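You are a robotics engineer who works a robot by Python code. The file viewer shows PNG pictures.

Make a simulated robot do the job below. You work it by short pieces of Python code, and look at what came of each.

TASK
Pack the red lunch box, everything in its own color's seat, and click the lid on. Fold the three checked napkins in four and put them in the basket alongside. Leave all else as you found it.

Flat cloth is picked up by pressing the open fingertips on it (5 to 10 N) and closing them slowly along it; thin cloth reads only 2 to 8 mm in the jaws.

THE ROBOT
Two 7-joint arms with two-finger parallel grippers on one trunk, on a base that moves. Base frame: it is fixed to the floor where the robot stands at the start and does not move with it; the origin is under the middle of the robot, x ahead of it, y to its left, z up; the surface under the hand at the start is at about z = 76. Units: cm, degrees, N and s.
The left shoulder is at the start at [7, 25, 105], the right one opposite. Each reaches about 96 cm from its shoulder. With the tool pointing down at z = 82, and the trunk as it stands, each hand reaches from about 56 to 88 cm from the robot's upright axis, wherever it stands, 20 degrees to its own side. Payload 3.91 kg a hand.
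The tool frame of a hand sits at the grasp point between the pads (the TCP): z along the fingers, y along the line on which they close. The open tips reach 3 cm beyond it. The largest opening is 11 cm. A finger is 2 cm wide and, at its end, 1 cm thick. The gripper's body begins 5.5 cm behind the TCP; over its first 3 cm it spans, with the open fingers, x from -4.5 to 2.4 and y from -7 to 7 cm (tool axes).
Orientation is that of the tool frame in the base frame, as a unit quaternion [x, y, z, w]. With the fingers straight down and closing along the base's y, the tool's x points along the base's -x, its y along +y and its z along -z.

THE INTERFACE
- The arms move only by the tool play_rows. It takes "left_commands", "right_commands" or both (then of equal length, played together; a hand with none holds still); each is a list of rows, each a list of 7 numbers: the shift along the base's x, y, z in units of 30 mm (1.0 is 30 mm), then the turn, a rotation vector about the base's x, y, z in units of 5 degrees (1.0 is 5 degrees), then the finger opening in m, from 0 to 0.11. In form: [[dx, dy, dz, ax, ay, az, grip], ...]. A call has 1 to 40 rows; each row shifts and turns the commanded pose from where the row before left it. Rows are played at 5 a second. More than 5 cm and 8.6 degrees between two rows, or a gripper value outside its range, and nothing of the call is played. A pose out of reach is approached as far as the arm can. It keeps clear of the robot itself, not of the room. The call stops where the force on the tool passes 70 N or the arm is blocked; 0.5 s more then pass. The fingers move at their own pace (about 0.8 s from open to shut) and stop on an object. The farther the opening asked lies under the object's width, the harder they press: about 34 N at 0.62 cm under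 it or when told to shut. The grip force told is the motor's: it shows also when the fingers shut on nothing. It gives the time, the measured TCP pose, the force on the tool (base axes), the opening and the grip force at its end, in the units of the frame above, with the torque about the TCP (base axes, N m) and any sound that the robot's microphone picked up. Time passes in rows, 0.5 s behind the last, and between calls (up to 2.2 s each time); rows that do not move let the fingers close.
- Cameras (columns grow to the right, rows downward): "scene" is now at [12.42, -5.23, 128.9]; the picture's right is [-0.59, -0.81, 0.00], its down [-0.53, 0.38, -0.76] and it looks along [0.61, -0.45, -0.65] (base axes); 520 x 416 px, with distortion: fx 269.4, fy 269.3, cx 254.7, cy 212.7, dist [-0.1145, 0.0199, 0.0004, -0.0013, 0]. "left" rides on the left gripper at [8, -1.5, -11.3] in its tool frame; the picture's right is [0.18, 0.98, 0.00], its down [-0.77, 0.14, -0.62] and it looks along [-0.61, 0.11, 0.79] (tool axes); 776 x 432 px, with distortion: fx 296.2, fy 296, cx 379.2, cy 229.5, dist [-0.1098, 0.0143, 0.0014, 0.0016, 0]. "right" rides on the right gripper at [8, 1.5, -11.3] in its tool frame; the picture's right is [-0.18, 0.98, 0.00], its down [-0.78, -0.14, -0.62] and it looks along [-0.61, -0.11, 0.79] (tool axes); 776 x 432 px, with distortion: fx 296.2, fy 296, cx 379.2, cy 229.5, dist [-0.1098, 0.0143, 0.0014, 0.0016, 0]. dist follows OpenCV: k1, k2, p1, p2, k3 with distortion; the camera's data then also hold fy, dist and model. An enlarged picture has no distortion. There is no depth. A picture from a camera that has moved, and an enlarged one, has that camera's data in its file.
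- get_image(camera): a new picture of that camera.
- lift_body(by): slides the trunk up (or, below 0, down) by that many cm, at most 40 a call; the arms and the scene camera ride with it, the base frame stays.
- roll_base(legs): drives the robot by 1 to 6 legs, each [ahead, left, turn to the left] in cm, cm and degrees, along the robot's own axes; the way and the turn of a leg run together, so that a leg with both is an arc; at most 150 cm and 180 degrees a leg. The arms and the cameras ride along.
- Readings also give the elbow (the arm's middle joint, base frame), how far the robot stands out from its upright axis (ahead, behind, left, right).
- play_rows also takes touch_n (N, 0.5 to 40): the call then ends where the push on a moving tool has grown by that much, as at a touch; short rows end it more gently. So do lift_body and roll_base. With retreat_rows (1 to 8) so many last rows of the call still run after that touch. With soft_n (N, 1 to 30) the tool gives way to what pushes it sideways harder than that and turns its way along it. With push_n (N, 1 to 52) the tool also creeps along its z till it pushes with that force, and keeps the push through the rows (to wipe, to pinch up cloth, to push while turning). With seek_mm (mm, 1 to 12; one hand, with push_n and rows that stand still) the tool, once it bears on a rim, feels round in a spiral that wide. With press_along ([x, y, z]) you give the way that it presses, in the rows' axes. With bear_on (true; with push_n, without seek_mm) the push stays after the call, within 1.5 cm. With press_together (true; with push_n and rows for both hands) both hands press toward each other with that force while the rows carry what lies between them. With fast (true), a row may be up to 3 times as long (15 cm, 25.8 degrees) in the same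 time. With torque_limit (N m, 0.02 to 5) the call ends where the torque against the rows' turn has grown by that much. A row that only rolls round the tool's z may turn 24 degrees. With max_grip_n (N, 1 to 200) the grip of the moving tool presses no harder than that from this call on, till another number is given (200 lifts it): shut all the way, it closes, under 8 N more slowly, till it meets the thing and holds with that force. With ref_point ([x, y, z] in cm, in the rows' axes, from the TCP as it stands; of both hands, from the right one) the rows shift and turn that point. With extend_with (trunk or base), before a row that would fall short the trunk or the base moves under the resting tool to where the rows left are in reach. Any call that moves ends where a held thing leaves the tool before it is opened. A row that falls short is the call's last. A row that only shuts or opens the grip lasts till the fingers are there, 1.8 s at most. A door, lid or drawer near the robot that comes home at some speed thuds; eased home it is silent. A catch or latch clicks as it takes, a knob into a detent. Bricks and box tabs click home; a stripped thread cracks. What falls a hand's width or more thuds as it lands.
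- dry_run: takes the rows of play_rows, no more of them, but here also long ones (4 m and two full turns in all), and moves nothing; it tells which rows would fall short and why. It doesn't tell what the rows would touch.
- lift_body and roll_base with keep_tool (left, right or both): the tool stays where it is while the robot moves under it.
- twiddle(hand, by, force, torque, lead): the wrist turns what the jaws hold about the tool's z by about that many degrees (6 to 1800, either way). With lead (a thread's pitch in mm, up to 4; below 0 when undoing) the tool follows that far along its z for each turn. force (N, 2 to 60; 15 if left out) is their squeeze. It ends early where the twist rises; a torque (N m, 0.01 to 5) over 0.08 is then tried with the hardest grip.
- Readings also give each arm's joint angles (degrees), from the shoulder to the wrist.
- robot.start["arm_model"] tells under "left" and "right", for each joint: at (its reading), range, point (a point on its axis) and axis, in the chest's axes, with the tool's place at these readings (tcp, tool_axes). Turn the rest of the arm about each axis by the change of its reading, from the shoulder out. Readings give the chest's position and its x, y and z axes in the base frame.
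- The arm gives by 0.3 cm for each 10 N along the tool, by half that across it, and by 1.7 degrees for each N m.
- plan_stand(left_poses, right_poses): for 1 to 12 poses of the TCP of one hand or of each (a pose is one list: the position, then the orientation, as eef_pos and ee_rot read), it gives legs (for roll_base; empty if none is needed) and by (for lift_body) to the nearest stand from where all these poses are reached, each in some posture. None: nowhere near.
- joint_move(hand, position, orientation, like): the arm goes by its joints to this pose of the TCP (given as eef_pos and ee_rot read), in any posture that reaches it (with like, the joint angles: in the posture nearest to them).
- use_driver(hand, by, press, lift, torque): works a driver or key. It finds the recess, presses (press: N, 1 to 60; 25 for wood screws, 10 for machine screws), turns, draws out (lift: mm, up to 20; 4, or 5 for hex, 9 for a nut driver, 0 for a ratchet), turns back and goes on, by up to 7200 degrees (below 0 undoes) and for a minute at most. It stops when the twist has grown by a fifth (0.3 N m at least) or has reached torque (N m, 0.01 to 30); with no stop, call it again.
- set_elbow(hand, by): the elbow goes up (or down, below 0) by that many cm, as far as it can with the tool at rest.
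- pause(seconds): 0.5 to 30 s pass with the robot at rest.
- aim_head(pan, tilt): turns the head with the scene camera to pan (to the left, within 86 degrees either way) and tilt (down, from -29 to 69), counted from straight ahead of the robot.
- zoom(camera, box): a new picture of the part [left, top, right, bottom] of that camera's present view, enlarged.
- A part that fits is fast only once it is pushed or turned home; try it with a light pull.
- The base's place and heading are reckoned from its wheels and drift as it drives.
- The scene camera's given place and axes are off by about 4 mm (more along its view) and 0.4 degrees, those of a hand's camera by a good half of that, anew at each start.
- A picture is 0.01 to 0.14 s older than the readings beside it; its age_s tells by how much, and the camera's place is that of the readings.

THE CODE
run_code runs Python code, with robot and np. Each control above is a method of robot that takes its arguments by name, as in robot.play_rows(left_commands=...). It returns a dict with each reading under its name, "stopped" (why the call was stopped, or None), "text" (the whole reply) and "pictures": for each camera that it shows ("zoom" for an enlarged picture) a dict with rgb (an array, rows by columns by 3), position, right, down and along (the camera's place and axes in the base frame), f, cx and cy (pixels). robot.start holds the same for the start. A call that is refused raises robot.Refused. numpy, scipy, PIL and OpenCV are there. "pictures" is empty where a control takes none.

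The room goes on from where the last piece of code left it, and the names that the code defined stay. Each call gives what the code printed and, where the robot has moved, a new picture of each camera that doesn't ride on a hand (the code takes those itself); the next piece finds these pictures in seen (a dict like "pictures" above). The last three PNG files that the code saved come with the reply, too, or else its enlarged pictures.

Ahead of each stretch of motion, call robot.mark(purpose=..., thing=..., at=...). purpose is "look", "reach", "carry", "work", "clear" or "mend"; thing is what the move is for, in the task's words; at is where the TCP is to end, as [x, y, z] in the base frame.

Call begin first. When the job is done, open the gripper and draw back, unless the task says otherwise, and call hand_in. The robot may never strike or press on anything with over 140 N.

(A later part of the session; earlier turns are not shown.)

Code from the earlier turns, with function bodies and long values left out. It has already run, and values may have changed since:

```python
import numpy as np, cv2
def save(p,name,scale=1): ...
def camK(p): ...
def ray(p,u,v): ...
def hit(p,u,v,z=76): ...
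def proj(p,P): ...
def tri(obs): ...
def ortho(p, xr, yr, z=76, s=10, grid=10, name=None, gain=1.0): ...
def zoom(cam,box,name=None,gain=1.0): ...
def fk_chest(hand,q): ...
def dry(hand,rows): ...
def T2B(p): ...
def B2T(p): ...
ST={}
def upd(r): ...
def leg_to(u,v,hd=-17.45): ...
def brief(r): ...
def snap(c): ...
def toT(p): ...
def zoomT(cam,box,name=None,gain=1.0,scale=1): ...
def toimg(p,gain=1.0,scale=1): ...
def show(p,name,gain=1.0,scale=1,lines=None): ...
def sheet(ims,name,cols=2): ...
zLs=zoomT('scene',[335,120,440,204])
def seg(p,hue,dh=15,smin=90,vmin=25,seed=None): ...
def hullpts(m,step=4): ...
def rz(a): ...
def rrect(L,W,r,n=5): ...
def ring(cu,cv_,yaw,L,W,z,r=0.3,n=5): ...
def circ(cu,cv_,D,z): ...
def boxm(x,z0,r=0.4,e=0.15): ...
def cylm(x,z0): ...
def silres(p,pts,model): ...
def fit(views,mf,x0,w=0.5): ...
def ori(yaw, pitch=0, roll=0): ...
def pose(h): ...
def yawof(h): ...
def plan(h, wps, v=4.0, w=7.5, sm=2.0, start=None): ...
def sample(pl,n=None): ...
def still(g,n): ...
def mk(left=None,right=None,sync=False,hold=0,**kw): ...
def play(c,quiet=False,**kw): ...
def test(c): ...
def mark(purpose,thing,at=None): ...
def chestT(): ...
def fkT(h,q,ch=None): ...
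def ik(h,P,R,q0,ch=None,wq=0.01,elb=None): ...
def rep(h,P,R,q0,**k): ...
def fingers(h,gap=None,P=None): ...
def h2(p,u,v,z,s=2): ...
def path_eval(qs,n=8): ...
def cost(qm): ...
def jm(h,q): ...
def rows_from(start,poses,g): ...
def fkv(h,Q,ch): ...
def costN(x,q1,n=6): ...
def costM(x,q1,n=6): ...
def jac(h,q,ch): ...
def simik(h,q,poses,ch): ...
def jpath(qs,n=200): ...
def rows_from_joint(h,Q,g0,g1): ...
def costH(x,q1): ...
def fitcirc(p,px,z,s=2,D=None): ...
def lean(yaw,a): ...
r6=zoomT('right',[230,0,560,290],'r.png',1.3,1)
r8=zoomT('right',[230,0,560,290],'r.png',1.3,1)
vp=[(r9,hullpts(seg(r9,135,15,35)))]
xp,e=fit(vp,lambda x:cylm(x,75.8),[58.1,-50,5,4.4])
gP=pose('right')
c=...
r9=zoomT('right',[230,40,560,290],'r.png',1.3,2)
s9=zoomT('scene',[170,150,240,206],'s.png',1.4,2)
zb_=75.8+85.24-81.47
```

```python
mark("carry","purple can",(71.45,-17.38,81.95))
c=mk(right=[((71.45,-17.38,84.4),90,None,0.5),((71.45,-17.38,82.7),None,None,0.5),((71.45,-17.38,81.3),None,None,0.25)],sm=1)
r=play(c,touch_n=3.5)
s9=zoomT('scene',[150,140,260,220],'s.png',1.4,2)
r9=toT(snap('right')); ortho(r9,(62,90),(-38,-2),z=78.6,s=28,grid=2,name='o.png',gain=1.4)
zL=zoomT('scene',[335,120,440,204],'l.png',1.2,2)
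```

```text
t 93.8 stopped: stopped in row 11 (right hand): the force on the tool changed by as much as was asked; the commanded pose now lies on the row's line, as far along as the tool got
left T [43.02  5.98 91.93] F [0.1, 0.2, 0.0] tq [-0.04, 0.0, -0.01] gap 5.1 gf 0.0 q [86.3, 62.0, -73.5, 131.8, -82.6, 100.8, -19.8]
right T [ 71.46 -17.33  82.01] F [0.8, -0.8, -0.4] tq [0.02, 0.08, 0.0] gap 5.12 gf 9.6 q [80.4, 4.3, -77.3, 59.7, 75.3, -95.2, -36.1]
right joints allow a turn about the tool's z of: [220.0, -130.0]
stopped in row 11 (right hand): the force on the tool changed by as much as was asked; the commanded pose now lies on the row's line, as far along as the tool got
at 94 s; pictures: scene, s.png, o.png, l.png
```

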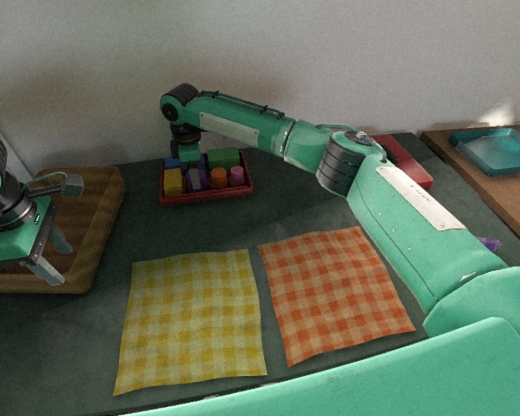

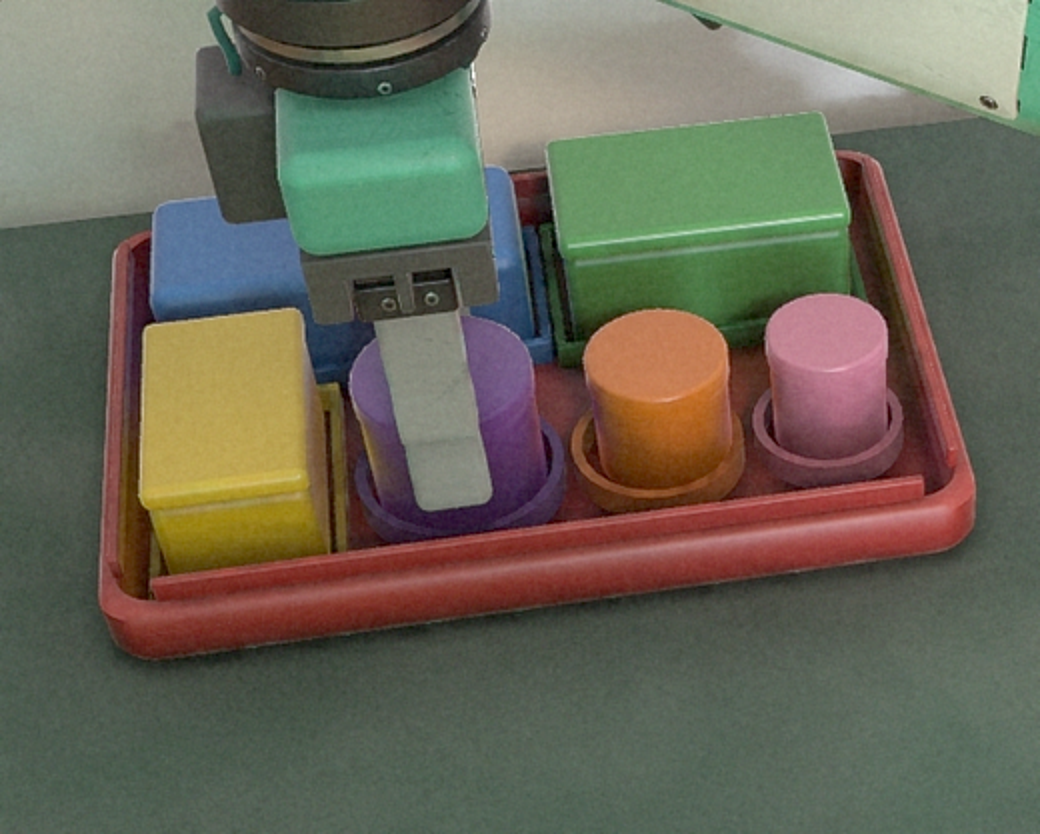

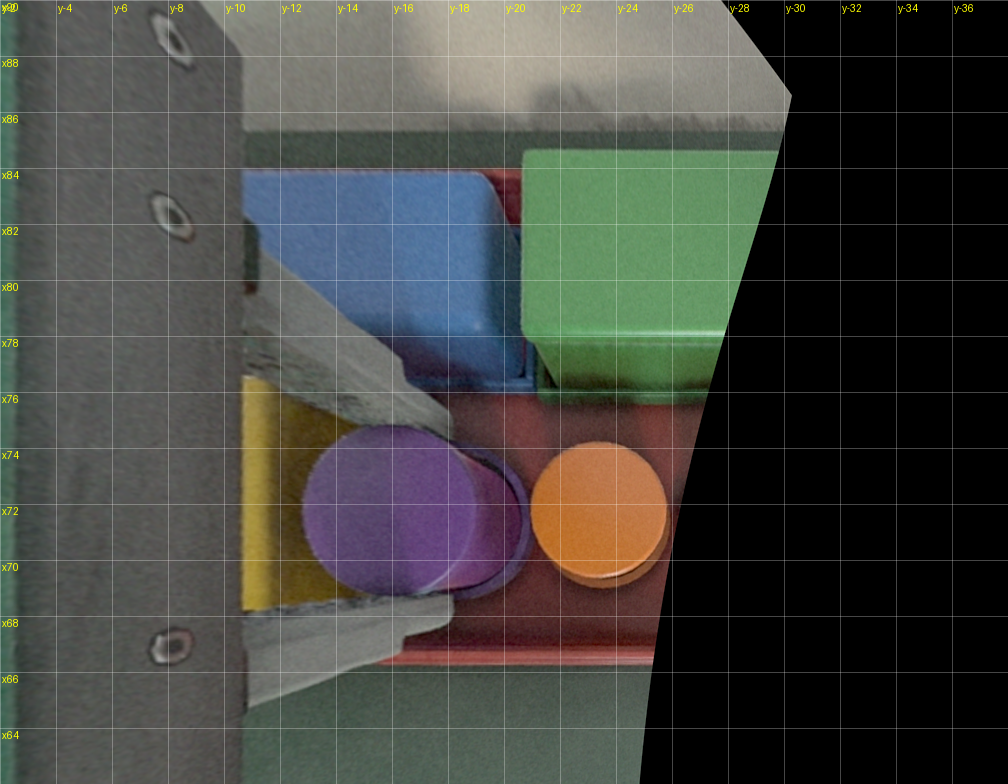

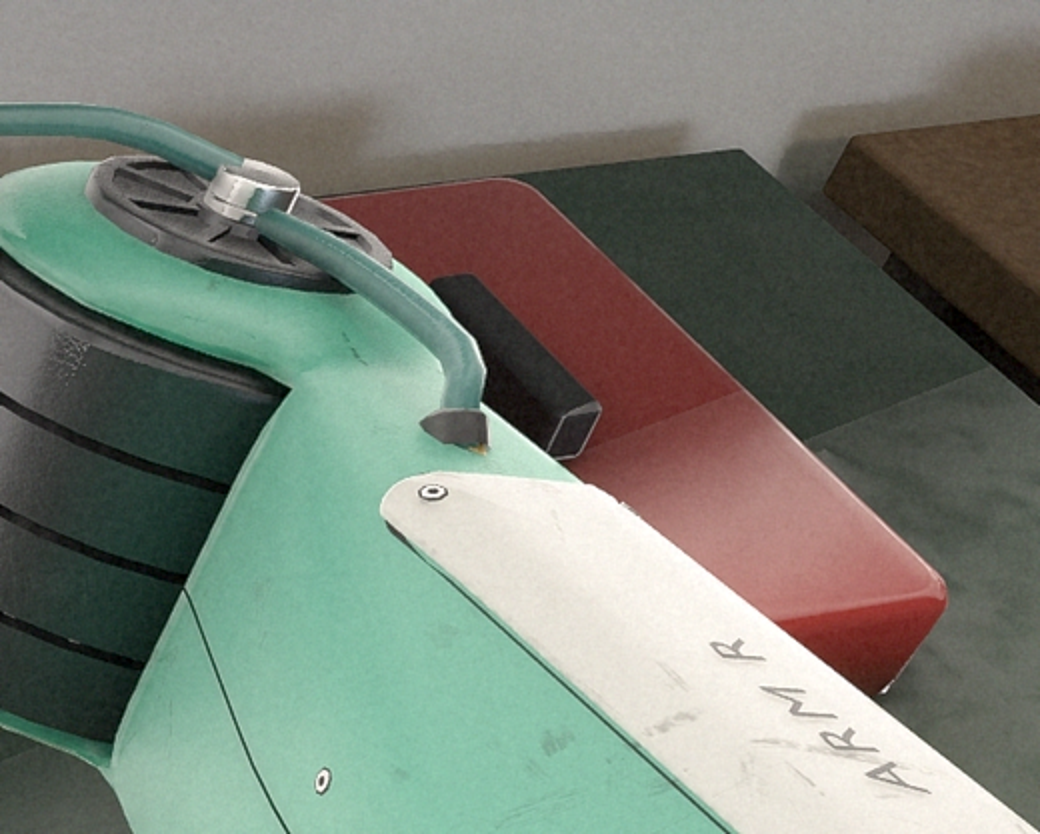

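```python
m=seg(zLs,0,9,45,seed=(200,200)); vl=[(zLs,hullpts(m))]
xl,e=fit(vl,lambda x:boxm(x,75.8,1.0,0.3),[70,-74,0,24.8,18,3.5]); print('lid',xl.round(2),e)
hp=np.array([(204,165),(207,145),(215,140),(232,140),(296,206),(288,231),(268,234)],float)
xh,e=fit([(zLs,hp)],lambda x:boxm(x,75.8+xl[5],0.2,0.1),[xl[0],xl[1],0,7,1.8,1.8],w=2); print('handle',xh.round(2),e)
show(zLs,'l.png',1.2,2,boxm(xl,75.8,1.0,0.3)+boxm(xh,75.8+xl[5],0.2,0.1))
# tray outline in the right hand's frame
for nm,(u,v) in dict(lipR1=(540,262),lipR2=(1326,100),lipF=(1372,163),lipF2=(1222,740)).items(): print(nm,h2(r6,u,v,78.6).round(2))
print('left lip',h2(r8,392,10,78.6).round(2),h2(r8,540,440,78.6).round(2),'front lip',h2(r8,965,643,78.6).round(2),h2(r8,1503,562,78.6).round(2))
```

```text
lid [ 69.62 -74.01   0.31  24.75  17.59   4.12] 0.48967203404865356
handle [ 69.58 -74.06  -0.38   7.56   2.05   2.23] 1.3356616517192088
lipR1 [ 81.35 -31.96  78.6 ]
lipR2 [ 69.38 -31.85  78.6 ]
lipF [ 68.49 -30.91  78.6 ]
lipF2 [ 68.56 -19.2   78.6 ]
left lip [81.11 -8.2  78.6 ] [74.96 -8.32 78.6 ] front lip [ 69.02 -16.1   78.6 ] [ 69.14 -26.89  78.6 ]
at 94 s; pictures: l.png
```

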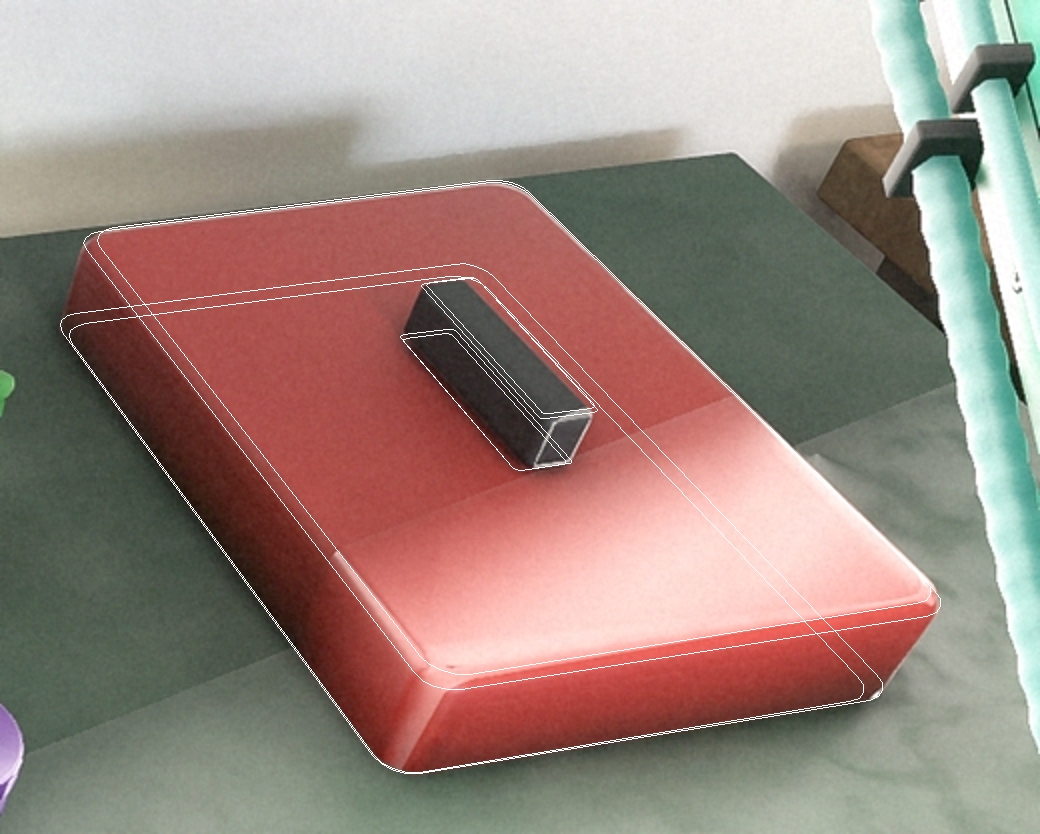

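```python
mark("clear","purple can",(71.46,-17.33,87))
r=play({'right_commands':still(0.062,2)},quiet=True)
c=mk(right=[((71.46,-17.4,87.5),None,None,3),((71,-26,90),75),((69.6,-70,91),2,0.05),((69.5,-74,88.3),0.3,None,2.5)],v=4.7,w=8.2)
mark("reach","lid",(69.5,-74,88.3))
if test(c): r=play(c)
rL=toT(snap('right')); save(rL,'r.png',2)
rH=zoomT('right',[300,40,500,220],'h.png',1.2,1.5)
sT=zoomT('scene',[150,140,260,220],'s.png',1.4,2)
```

```text
18 rows: every row is in reach
t 99.0 stopped: None
left T [43.03  5.85 92.  ] F [0.0, 0.2, -0.1] tq [-0.03, -0.01, 0.0] gap 5.1 gf 0.1 q [86.2, 62.1, -73.5, 131.7, -82.8, 100.7, -20.0]
right T [ 69.56 -74.09  88.26] F [0.3, -0.4, -0.3] tq [0.06, 0.04, 0.0] gap 5.2 gf 0.1 q [79.3, 54.3, -65.6, 63.6, 77.2, -100.9, 6.3]
right joints allow a turn about the tool's z of: [170.0, -180.0]
at 99 s; pictures: scene, r.png, h.png, s.png
```

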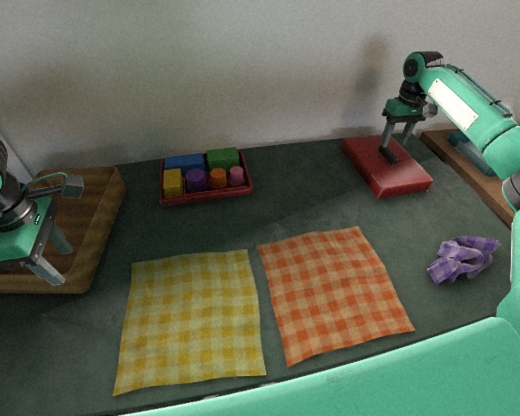

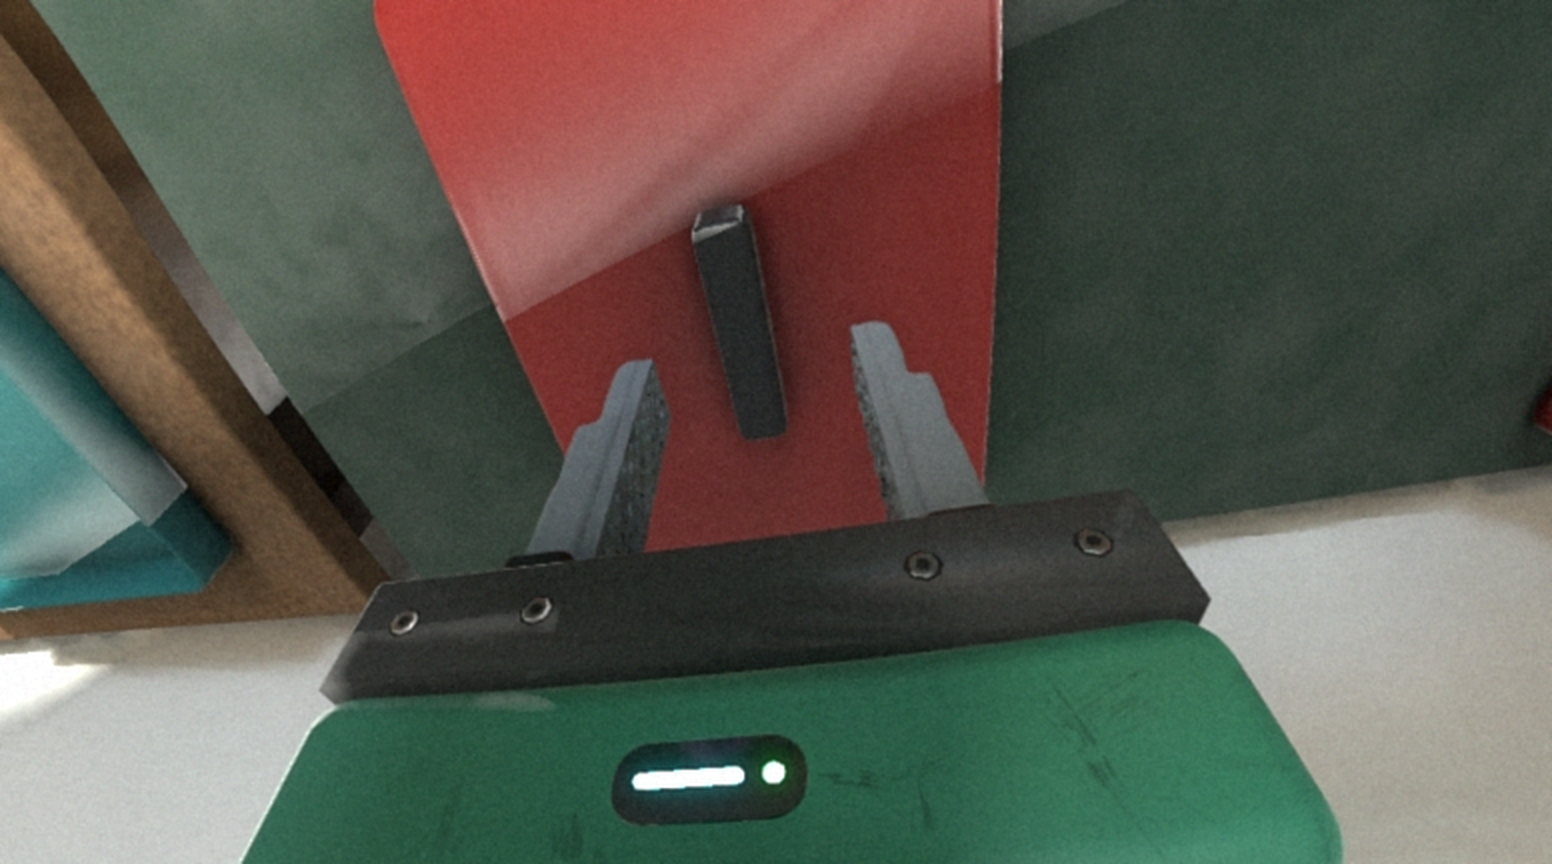

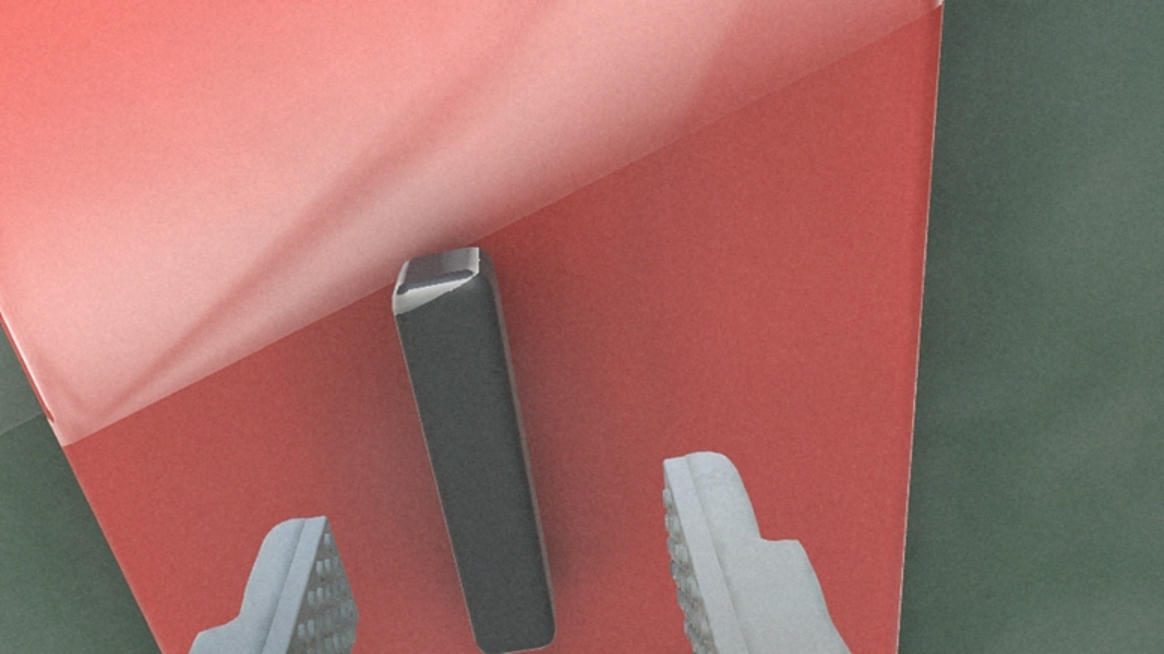

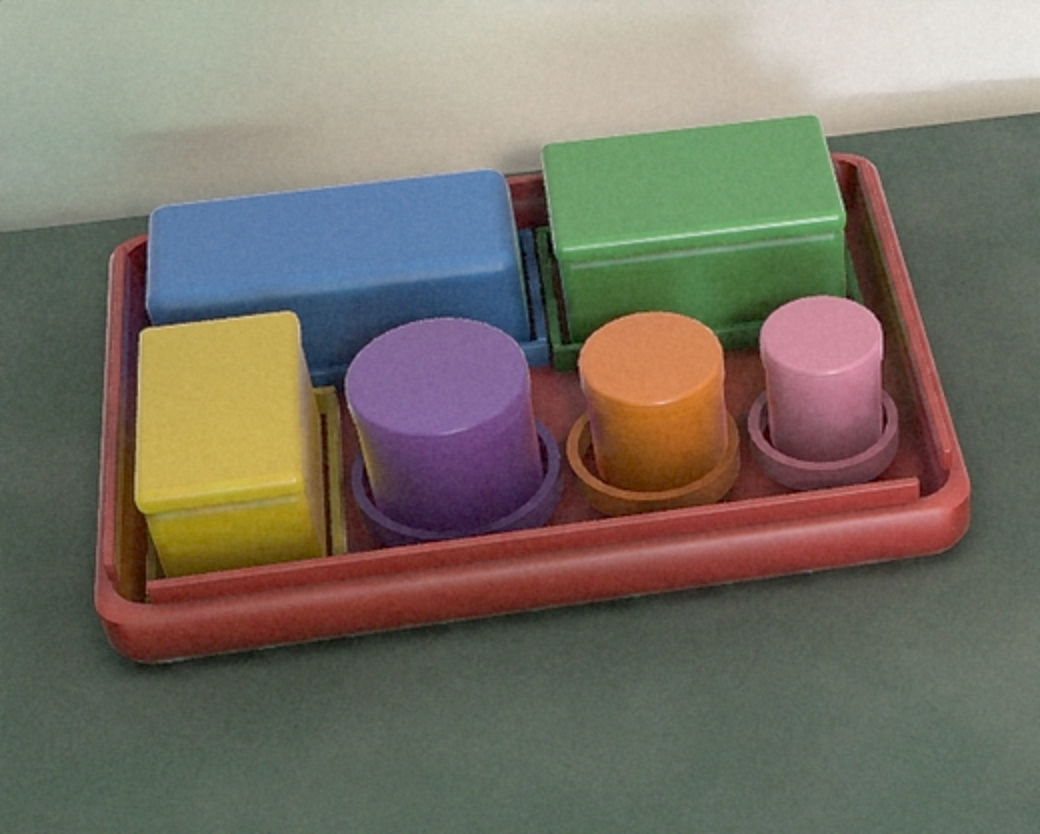

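```python
for z in(79.5,79.8):
    print('edges',[h2(rL,u,v,z).round(2) for u,v in[(390,50),(560,445),(1002,50),(986,470)]])
for zt in(79.9,):
    print('handle base near',h2(rH,408,260,zt,1.5).round(2),h2(rH,480,247,zt,1.5).round(2))
    for hh in(1.9,2.2): print('top',h2(rH,394,305,zt+hh,1.5).round(2),h2(rH,487,275,zt+hh,1.5).round(2),'far',h2(rL,742,438,zt+hh).round(2),h2(rL,785,434,zt+hh).round(2))
print(pose('right')[0],yawof('right'))
```

```text
edges [array([ 59.62, -83.68,  79.5 ]), array([ 74.63, -83.61,  79.5 ]), array([ 63.02, -65.81,  79.5 ]), array([ 79.09, -65.61,  79.5 ])]
edges [array([ 59.65, -83.51,  79.8 ]), array([ 74.43, -83.44,  79.8 ]), array([ 63.  , -65.92,  79.8 ]), array([ 78.83, -65.71,  79.8 ])]
handle base near [ 66.26 -75.45  79.9 ] [ 66.26 -74.08  79.9 ]
top [ 66.48 -75.6   81.8 ] [ 66.27 -73.91  81.8 ] far [ 73.98 -75.52  81.8 ] [ 74.07 -73.93  81.8 ]
top [ 66.4  -75.55  82.1 ] [ 66.18 -73.89  82.1 ] far [ 73.77 -75.48  82.1 ] [ 73.85 -73.91  82.1 ]
[ 69.55904514 -74.0908256   88.26      ] 0.6548714155276003
at 99 s; pictures: none, as the robot has not moved
```

```python
mark("reach","lid",(70.05,-74.7,83.2))
r=play(mk(right=[((70.05,-74.7,86),0.5,0.045),((70.05,-74.7,83.2),0.5,0.036)],v=1.6))
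r=play({'right_commands':still(0.0,3)},max_grip_n=45); gL=pose('right')
rH=zoomT('right',[290,40,510,290],'h.png',1.2,2)
rL=toT(snap('right')); save(rL,'r.png',2)
```

```text
t 100.5 stopped: None
left T [43.03  5.85 92.  ] F [-0.1, 0.1, -0.1] tq [-0.02, -0.03, 0.01] gap 5.1 gf 0.0 q [86.2, 62.1, -73.5, 131.7, -82.8, 100.7, -20.0]
right T [ 69.93 -74.68  83.2 ] F [0.3, -0.5, -0.3] tq [0.07, 0.03, 0.0] gap 3.72 gf 0.2 q [74.7, 53.9, -65.5, 62.0, 76.3, -95.8, 5.3]
right joints allow a turn about the tool's z of: [170.0, -170.0]
t 101.7 stopped: None
left T [43.03  5.85 92.  ] F [0.0, 0.1, -0.1] tq [-0.02, -0.01, 0.01] gap 5.1 gf 0.1 q [86.2, 62.1, -73.5, 131.7, -82.8, 100.7, -20.0]
right T [ 69.94 -74.71  83.18] F [0.4, -0.9, -0.1] tq [0.07, 0.02, 0.01] gap 1.74 gf 34.5 q [74.7, 53.9, -65.5, 61.9, 76.4, -95.8, 5.2]
right joints allow a turn about the tool's z of: [170.0, -170.0]
at 102 s; pictures: scene, h.png, r.png
```

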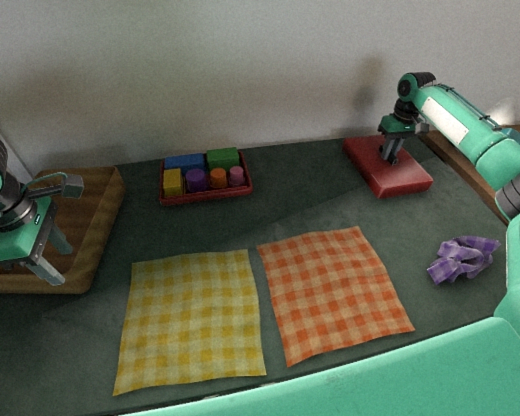

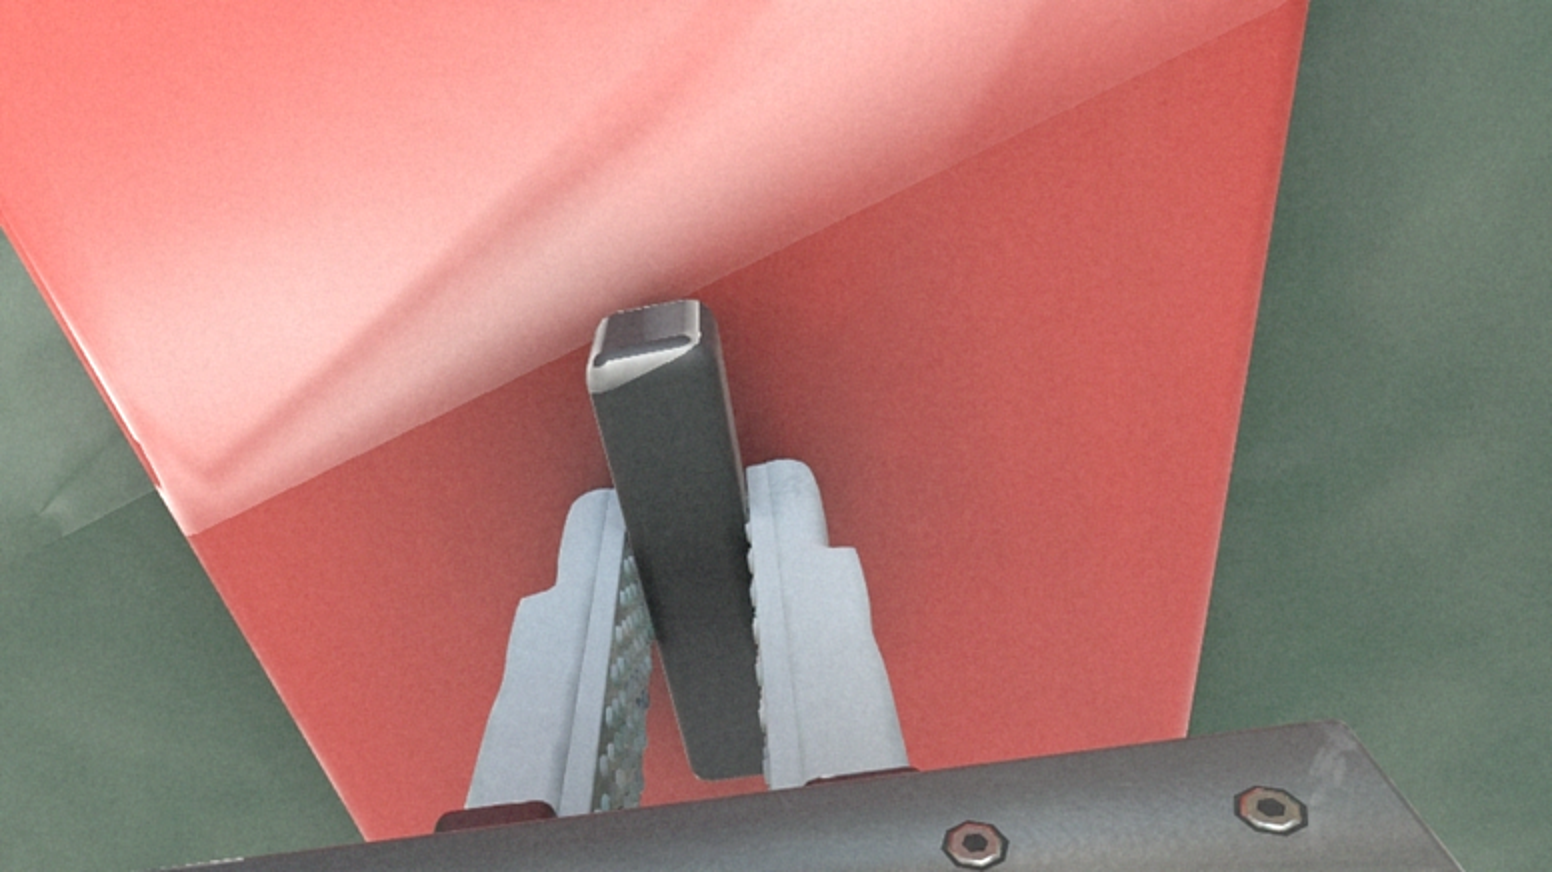

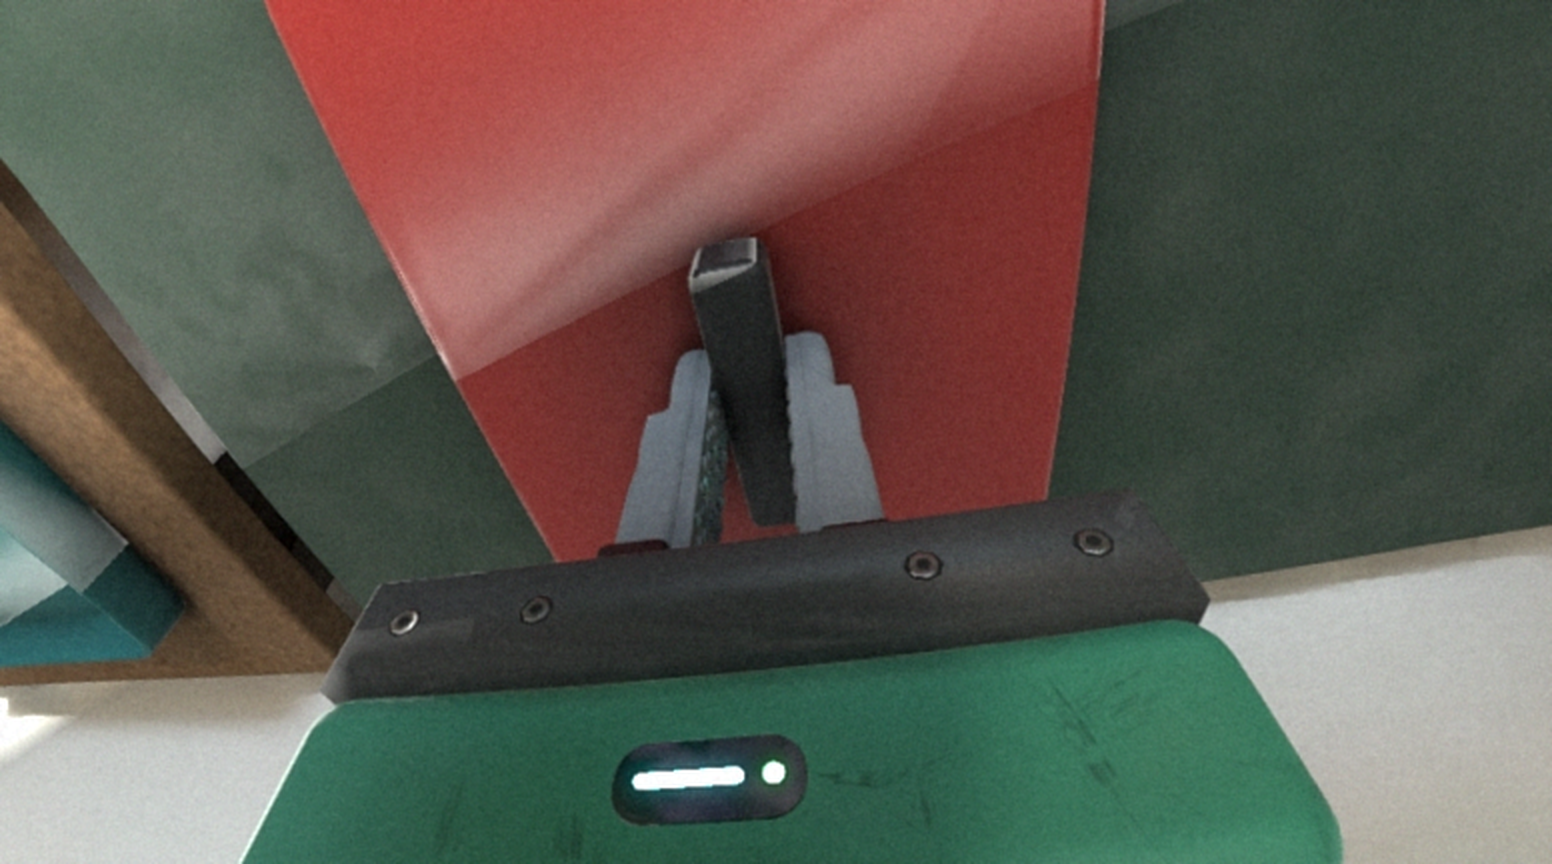

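```python
zt=79.9
a=h2(rH,607,317,zt);b=h2(rH,700,300,zt); print('near base',a.round(2),b.round(2))
for hh in(2.0,2.2): print('far top',h2(rH,700,779,zt+hh).round(2),'near top',h2(rH,590,380,zt+hh).round(2))
print('edges',[h2(rL,u,v,79.6).round(2) for u,v in[(268,5),(555,555),(1104,10),(1047,490)]],gL[0],yawof('right'))
c=mk(right=[((69.8,-74,90),None,None,2.5),((69,-62,91.5),20),((71,-33,91.5),85),((75.15,-20.2,90.8),90),((75.18,-19.65,87.2),90,None,1.5)],v=4.0,w=7)
mark("carry","lid",(75.18,-19.65,87.2))
if test(c): r=play(c)
sL=zoomT('scene',[150,130,270,220],'s.png',1.4,2)
rL2=toT(snap('right')); save(rL2,'r.png',2); print(pose('right'),yawof('right'))
```

```text
near base [ 66.31 -75.53  79.9 ] [ 66.3  -74.13  79.9 ]
far top [ 74.01 -75.49  81.9 ] near top [ 66.46 -75.64  81.9 ]
far top [ 73.82 -75.45  82.1 ] near top [ 66.39 -75.6   82.1 ]
edges [array([ 58.89, -83.77,  79.6 ]), array([ 76.45, -83.56,  79.6 ]), array([ 62.53, -65.96,  79.6 ]), array([ 76.34, -65.87,  79.6 ])] [ 69.94367149 -74.71417348  83.18      ] 0.3152835990014512
23 rows: every row is in reach
t 107.4 stopped: None
left T [43.02  6.   91.96] F [-0.1, 0.2, 0.1] tq [-0.03, -0.01, 0.0] gap 5.1 gf 0.1 q [86.3, 62.1, -73.4, 131.8, -82.6, 100.8, -19.8]
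right T [ 75.17 -19.56  87.27] F [0.3, -0.4, -2.5] tq [0.05, 0.04, 0.0] gap 1.74 gf 33.6 q [85.2, 2.9, -75.1, 51.1, 76.6, -97.9, -43.1]
right joints allow a turn about the tool's z of: [220.0, -120.0]
(array([ 75.17430183, -19.55727087,  87.27      ]), array([[-2.02619331e-03, -9.99982319e-01,  5.59073340e-03],
       [-9.99997574e-01,  2.03098871e-03,  8.52195769e-04],
       [-8.63535418e-04, -5.58899312e-03, -9.99984009e-01]])) 89.88363102137498
at 107 s; pictures: scene, s.png, r.png
```

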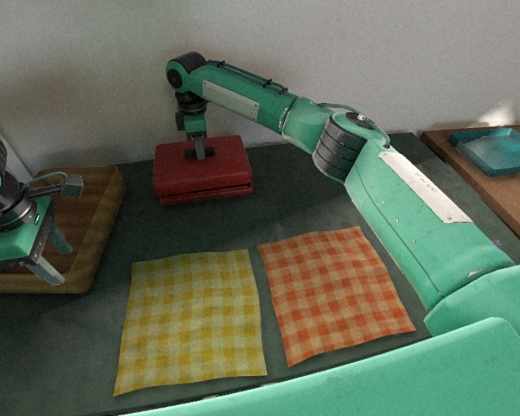

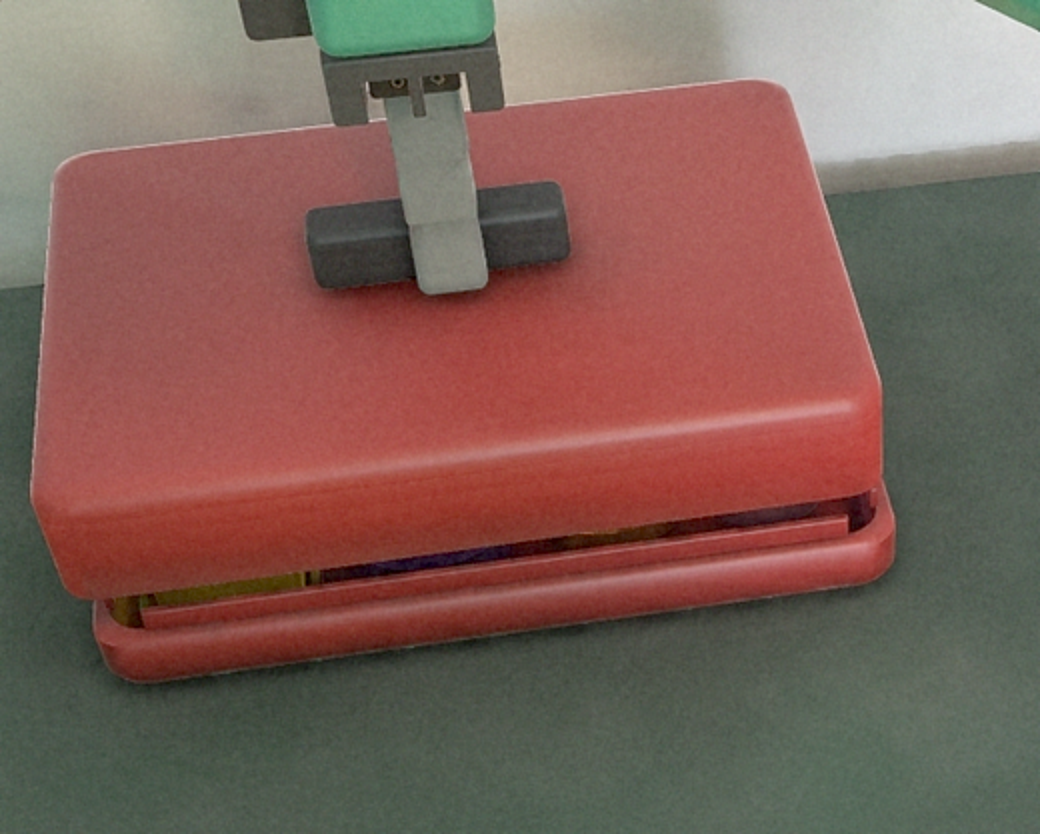

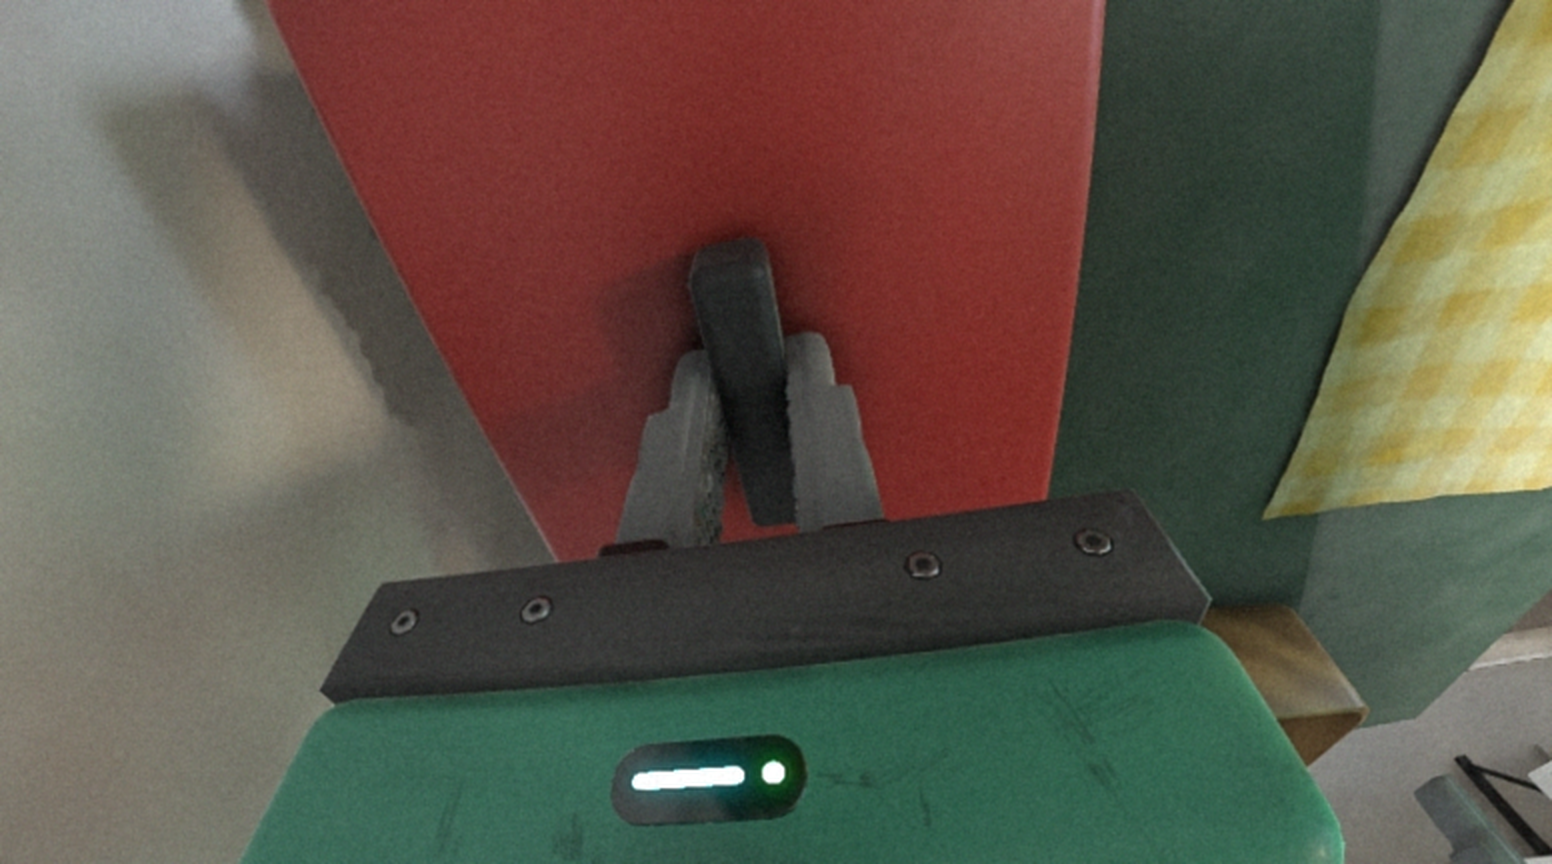

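```python
S=lambda L:(np.array(L,float)+.5)/2-.5
lidp=S([(30,495),(40,340),(50,190),(62,162),(90,152),(400,118),(750,80),(775,83),(792,100),(835,235),(881,380),(882,470),(860,492),(600,523),(300,570),(90,599),(65,590),(45,545)])
lidp=S([(30,495),(40,340),(50,190),(62,162),(90,152),(750,80),(775,83),(792,100),(835,235),(881,380),(882,470),(90,599),(65,590),(45,545)])
zA=zoomT('scene',[150,180,190,212]); zB=zoomT('scene',[228,168,268,200])
sheet([toimg(zA,1.6,1.5),toimg(zB,1.6,1.5)],'a.png')
m=seg(sL,0,12,70,20,seed=(200,200)); vv=[(sL,hullpts(m))]
zb_=75.8+87.27-83.18
def both(x): return boxm([x[0],x[1],x[2],x[3],x[4],4.12],zb_,1.0,0.3)
x,e=fit([(sL,lidp)],both,[75.2,-19.6,90,24.75,17.6],w=1); print('lid',x.round(2),e); xL=x
trp=S([(94,605),(110,262),(125,240),(860,155),(878,168),(968,485),(968,525),(950,548),(600,602),(140,662),(115,652),(100,630)])
xt,e=fit([(sT,trp)],lambda x:boxm(x,75.8,1.0,0.3),[75.2,-19.6,90,24.75,17.6,2.0],w=1); print('tray',xt.round(2),e)
show(sL,'s.png',1.4,2,both(xL)[1:3]+boxm(xt,75.8,1.0,0.3)[1:3])
```

```text
lid [ 74.92 -19.37  90.04  24.78  17.8 ] 0.40039176532916576
tray [ 75.21 -19.73  89.63  24.99  17.68   2.38] 0.6071033116818961
at 107 s; pictures: a.png, s.png
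```

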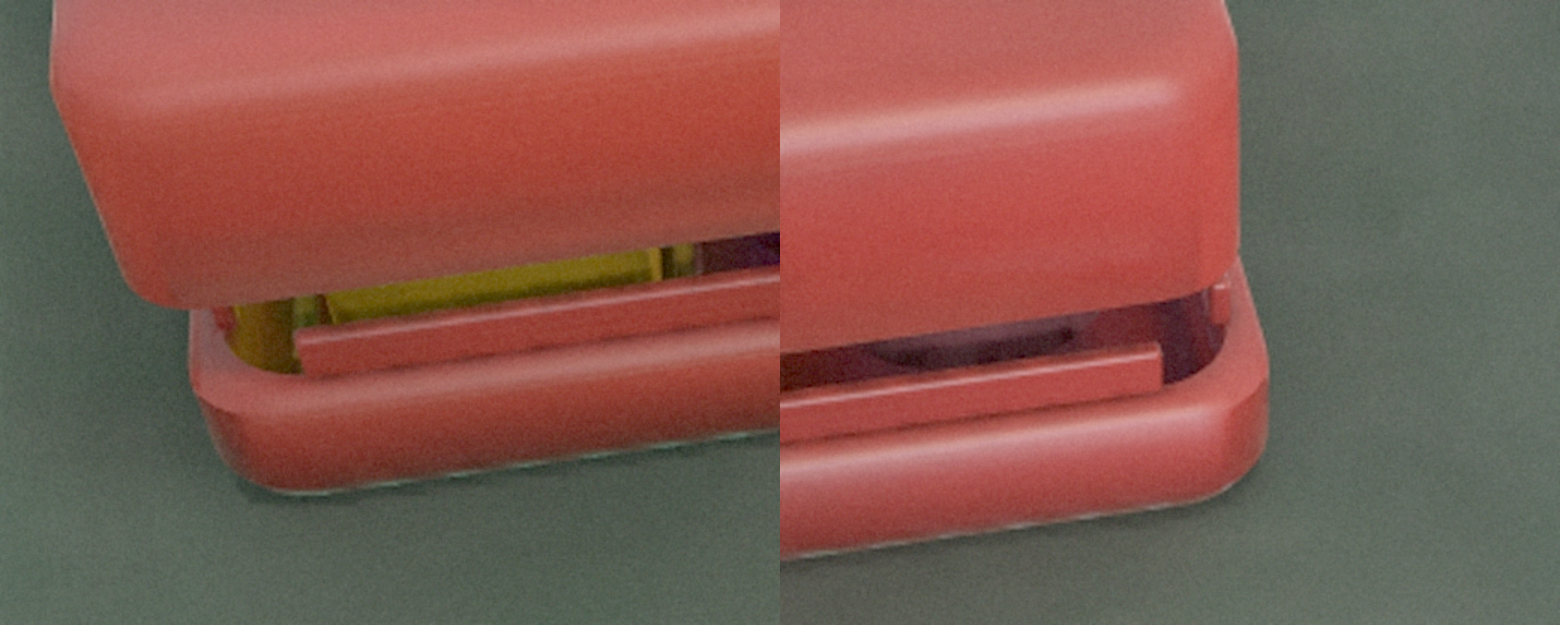

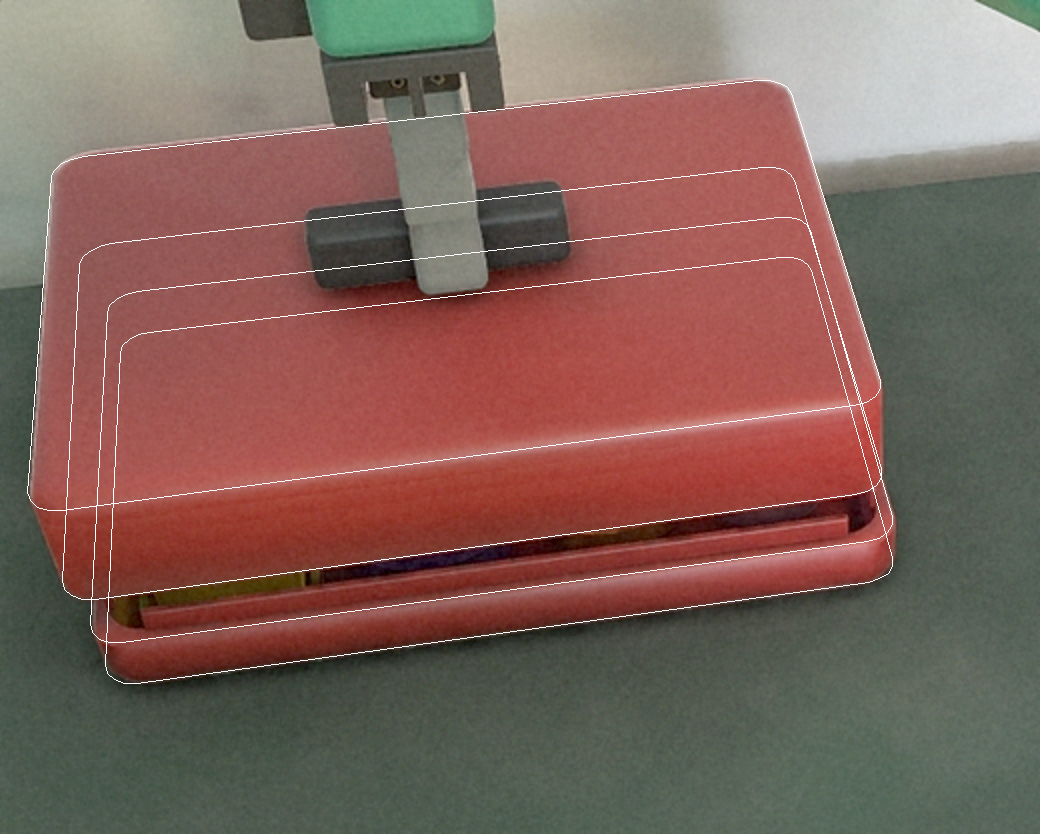

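```python
mark("carry","lid",(75.25,-19.8,85.6))
c=mk(right=[((75.25,-19.8,86.7),89.55,None,0.3),((75.25,-19.8,84.9),None,None,0.18)],sm=1)
r=play(c,touch_n=5)
sL=zoomT('scene',[150,130,270,220],'s.png',1.4,2)
zA=zoomT('scene',[150,180,190,212]); zB=zoomT('scene',[228,168,268,200])
sheet([toimg(zA,1.6,1.5),toimg(zB,1.6,1.5)],'a.png')
```

```text
t 109.8 stopped: stopped in row 9 (right hand): the force on the tool changed by as much as was asked; the commanded pose now lies on the row's line, as far along as the tool got
left T [43.02  5.98 91.96] F [0.1, 0.2, 0.0] tq [-0.03, 0.01, 0.0] gap 5.1 gf 0.1 q [86.3, 62.0, -73.4, 131.8, -82.6, 100.8, -19.8]
right T [ 75.3  -19.82  86.14] F [0.5, -0.3, -0.1] tq [0.0, 0.07, 0.01] gap 1.74 gf 34.1 q [84.3, 2.8, -75.0, 50.2, 76.3, -97.5, -43.9]
right joints allow a turn about the tool's z of: [220.0, -120.0]
stopped in row 9 (right hand): the force on the tool changed by as much as was asked; the commanded pose now lies on the row's line, as far along as the tool got
at 110 s; pictures: scene, s.png, a.png
```

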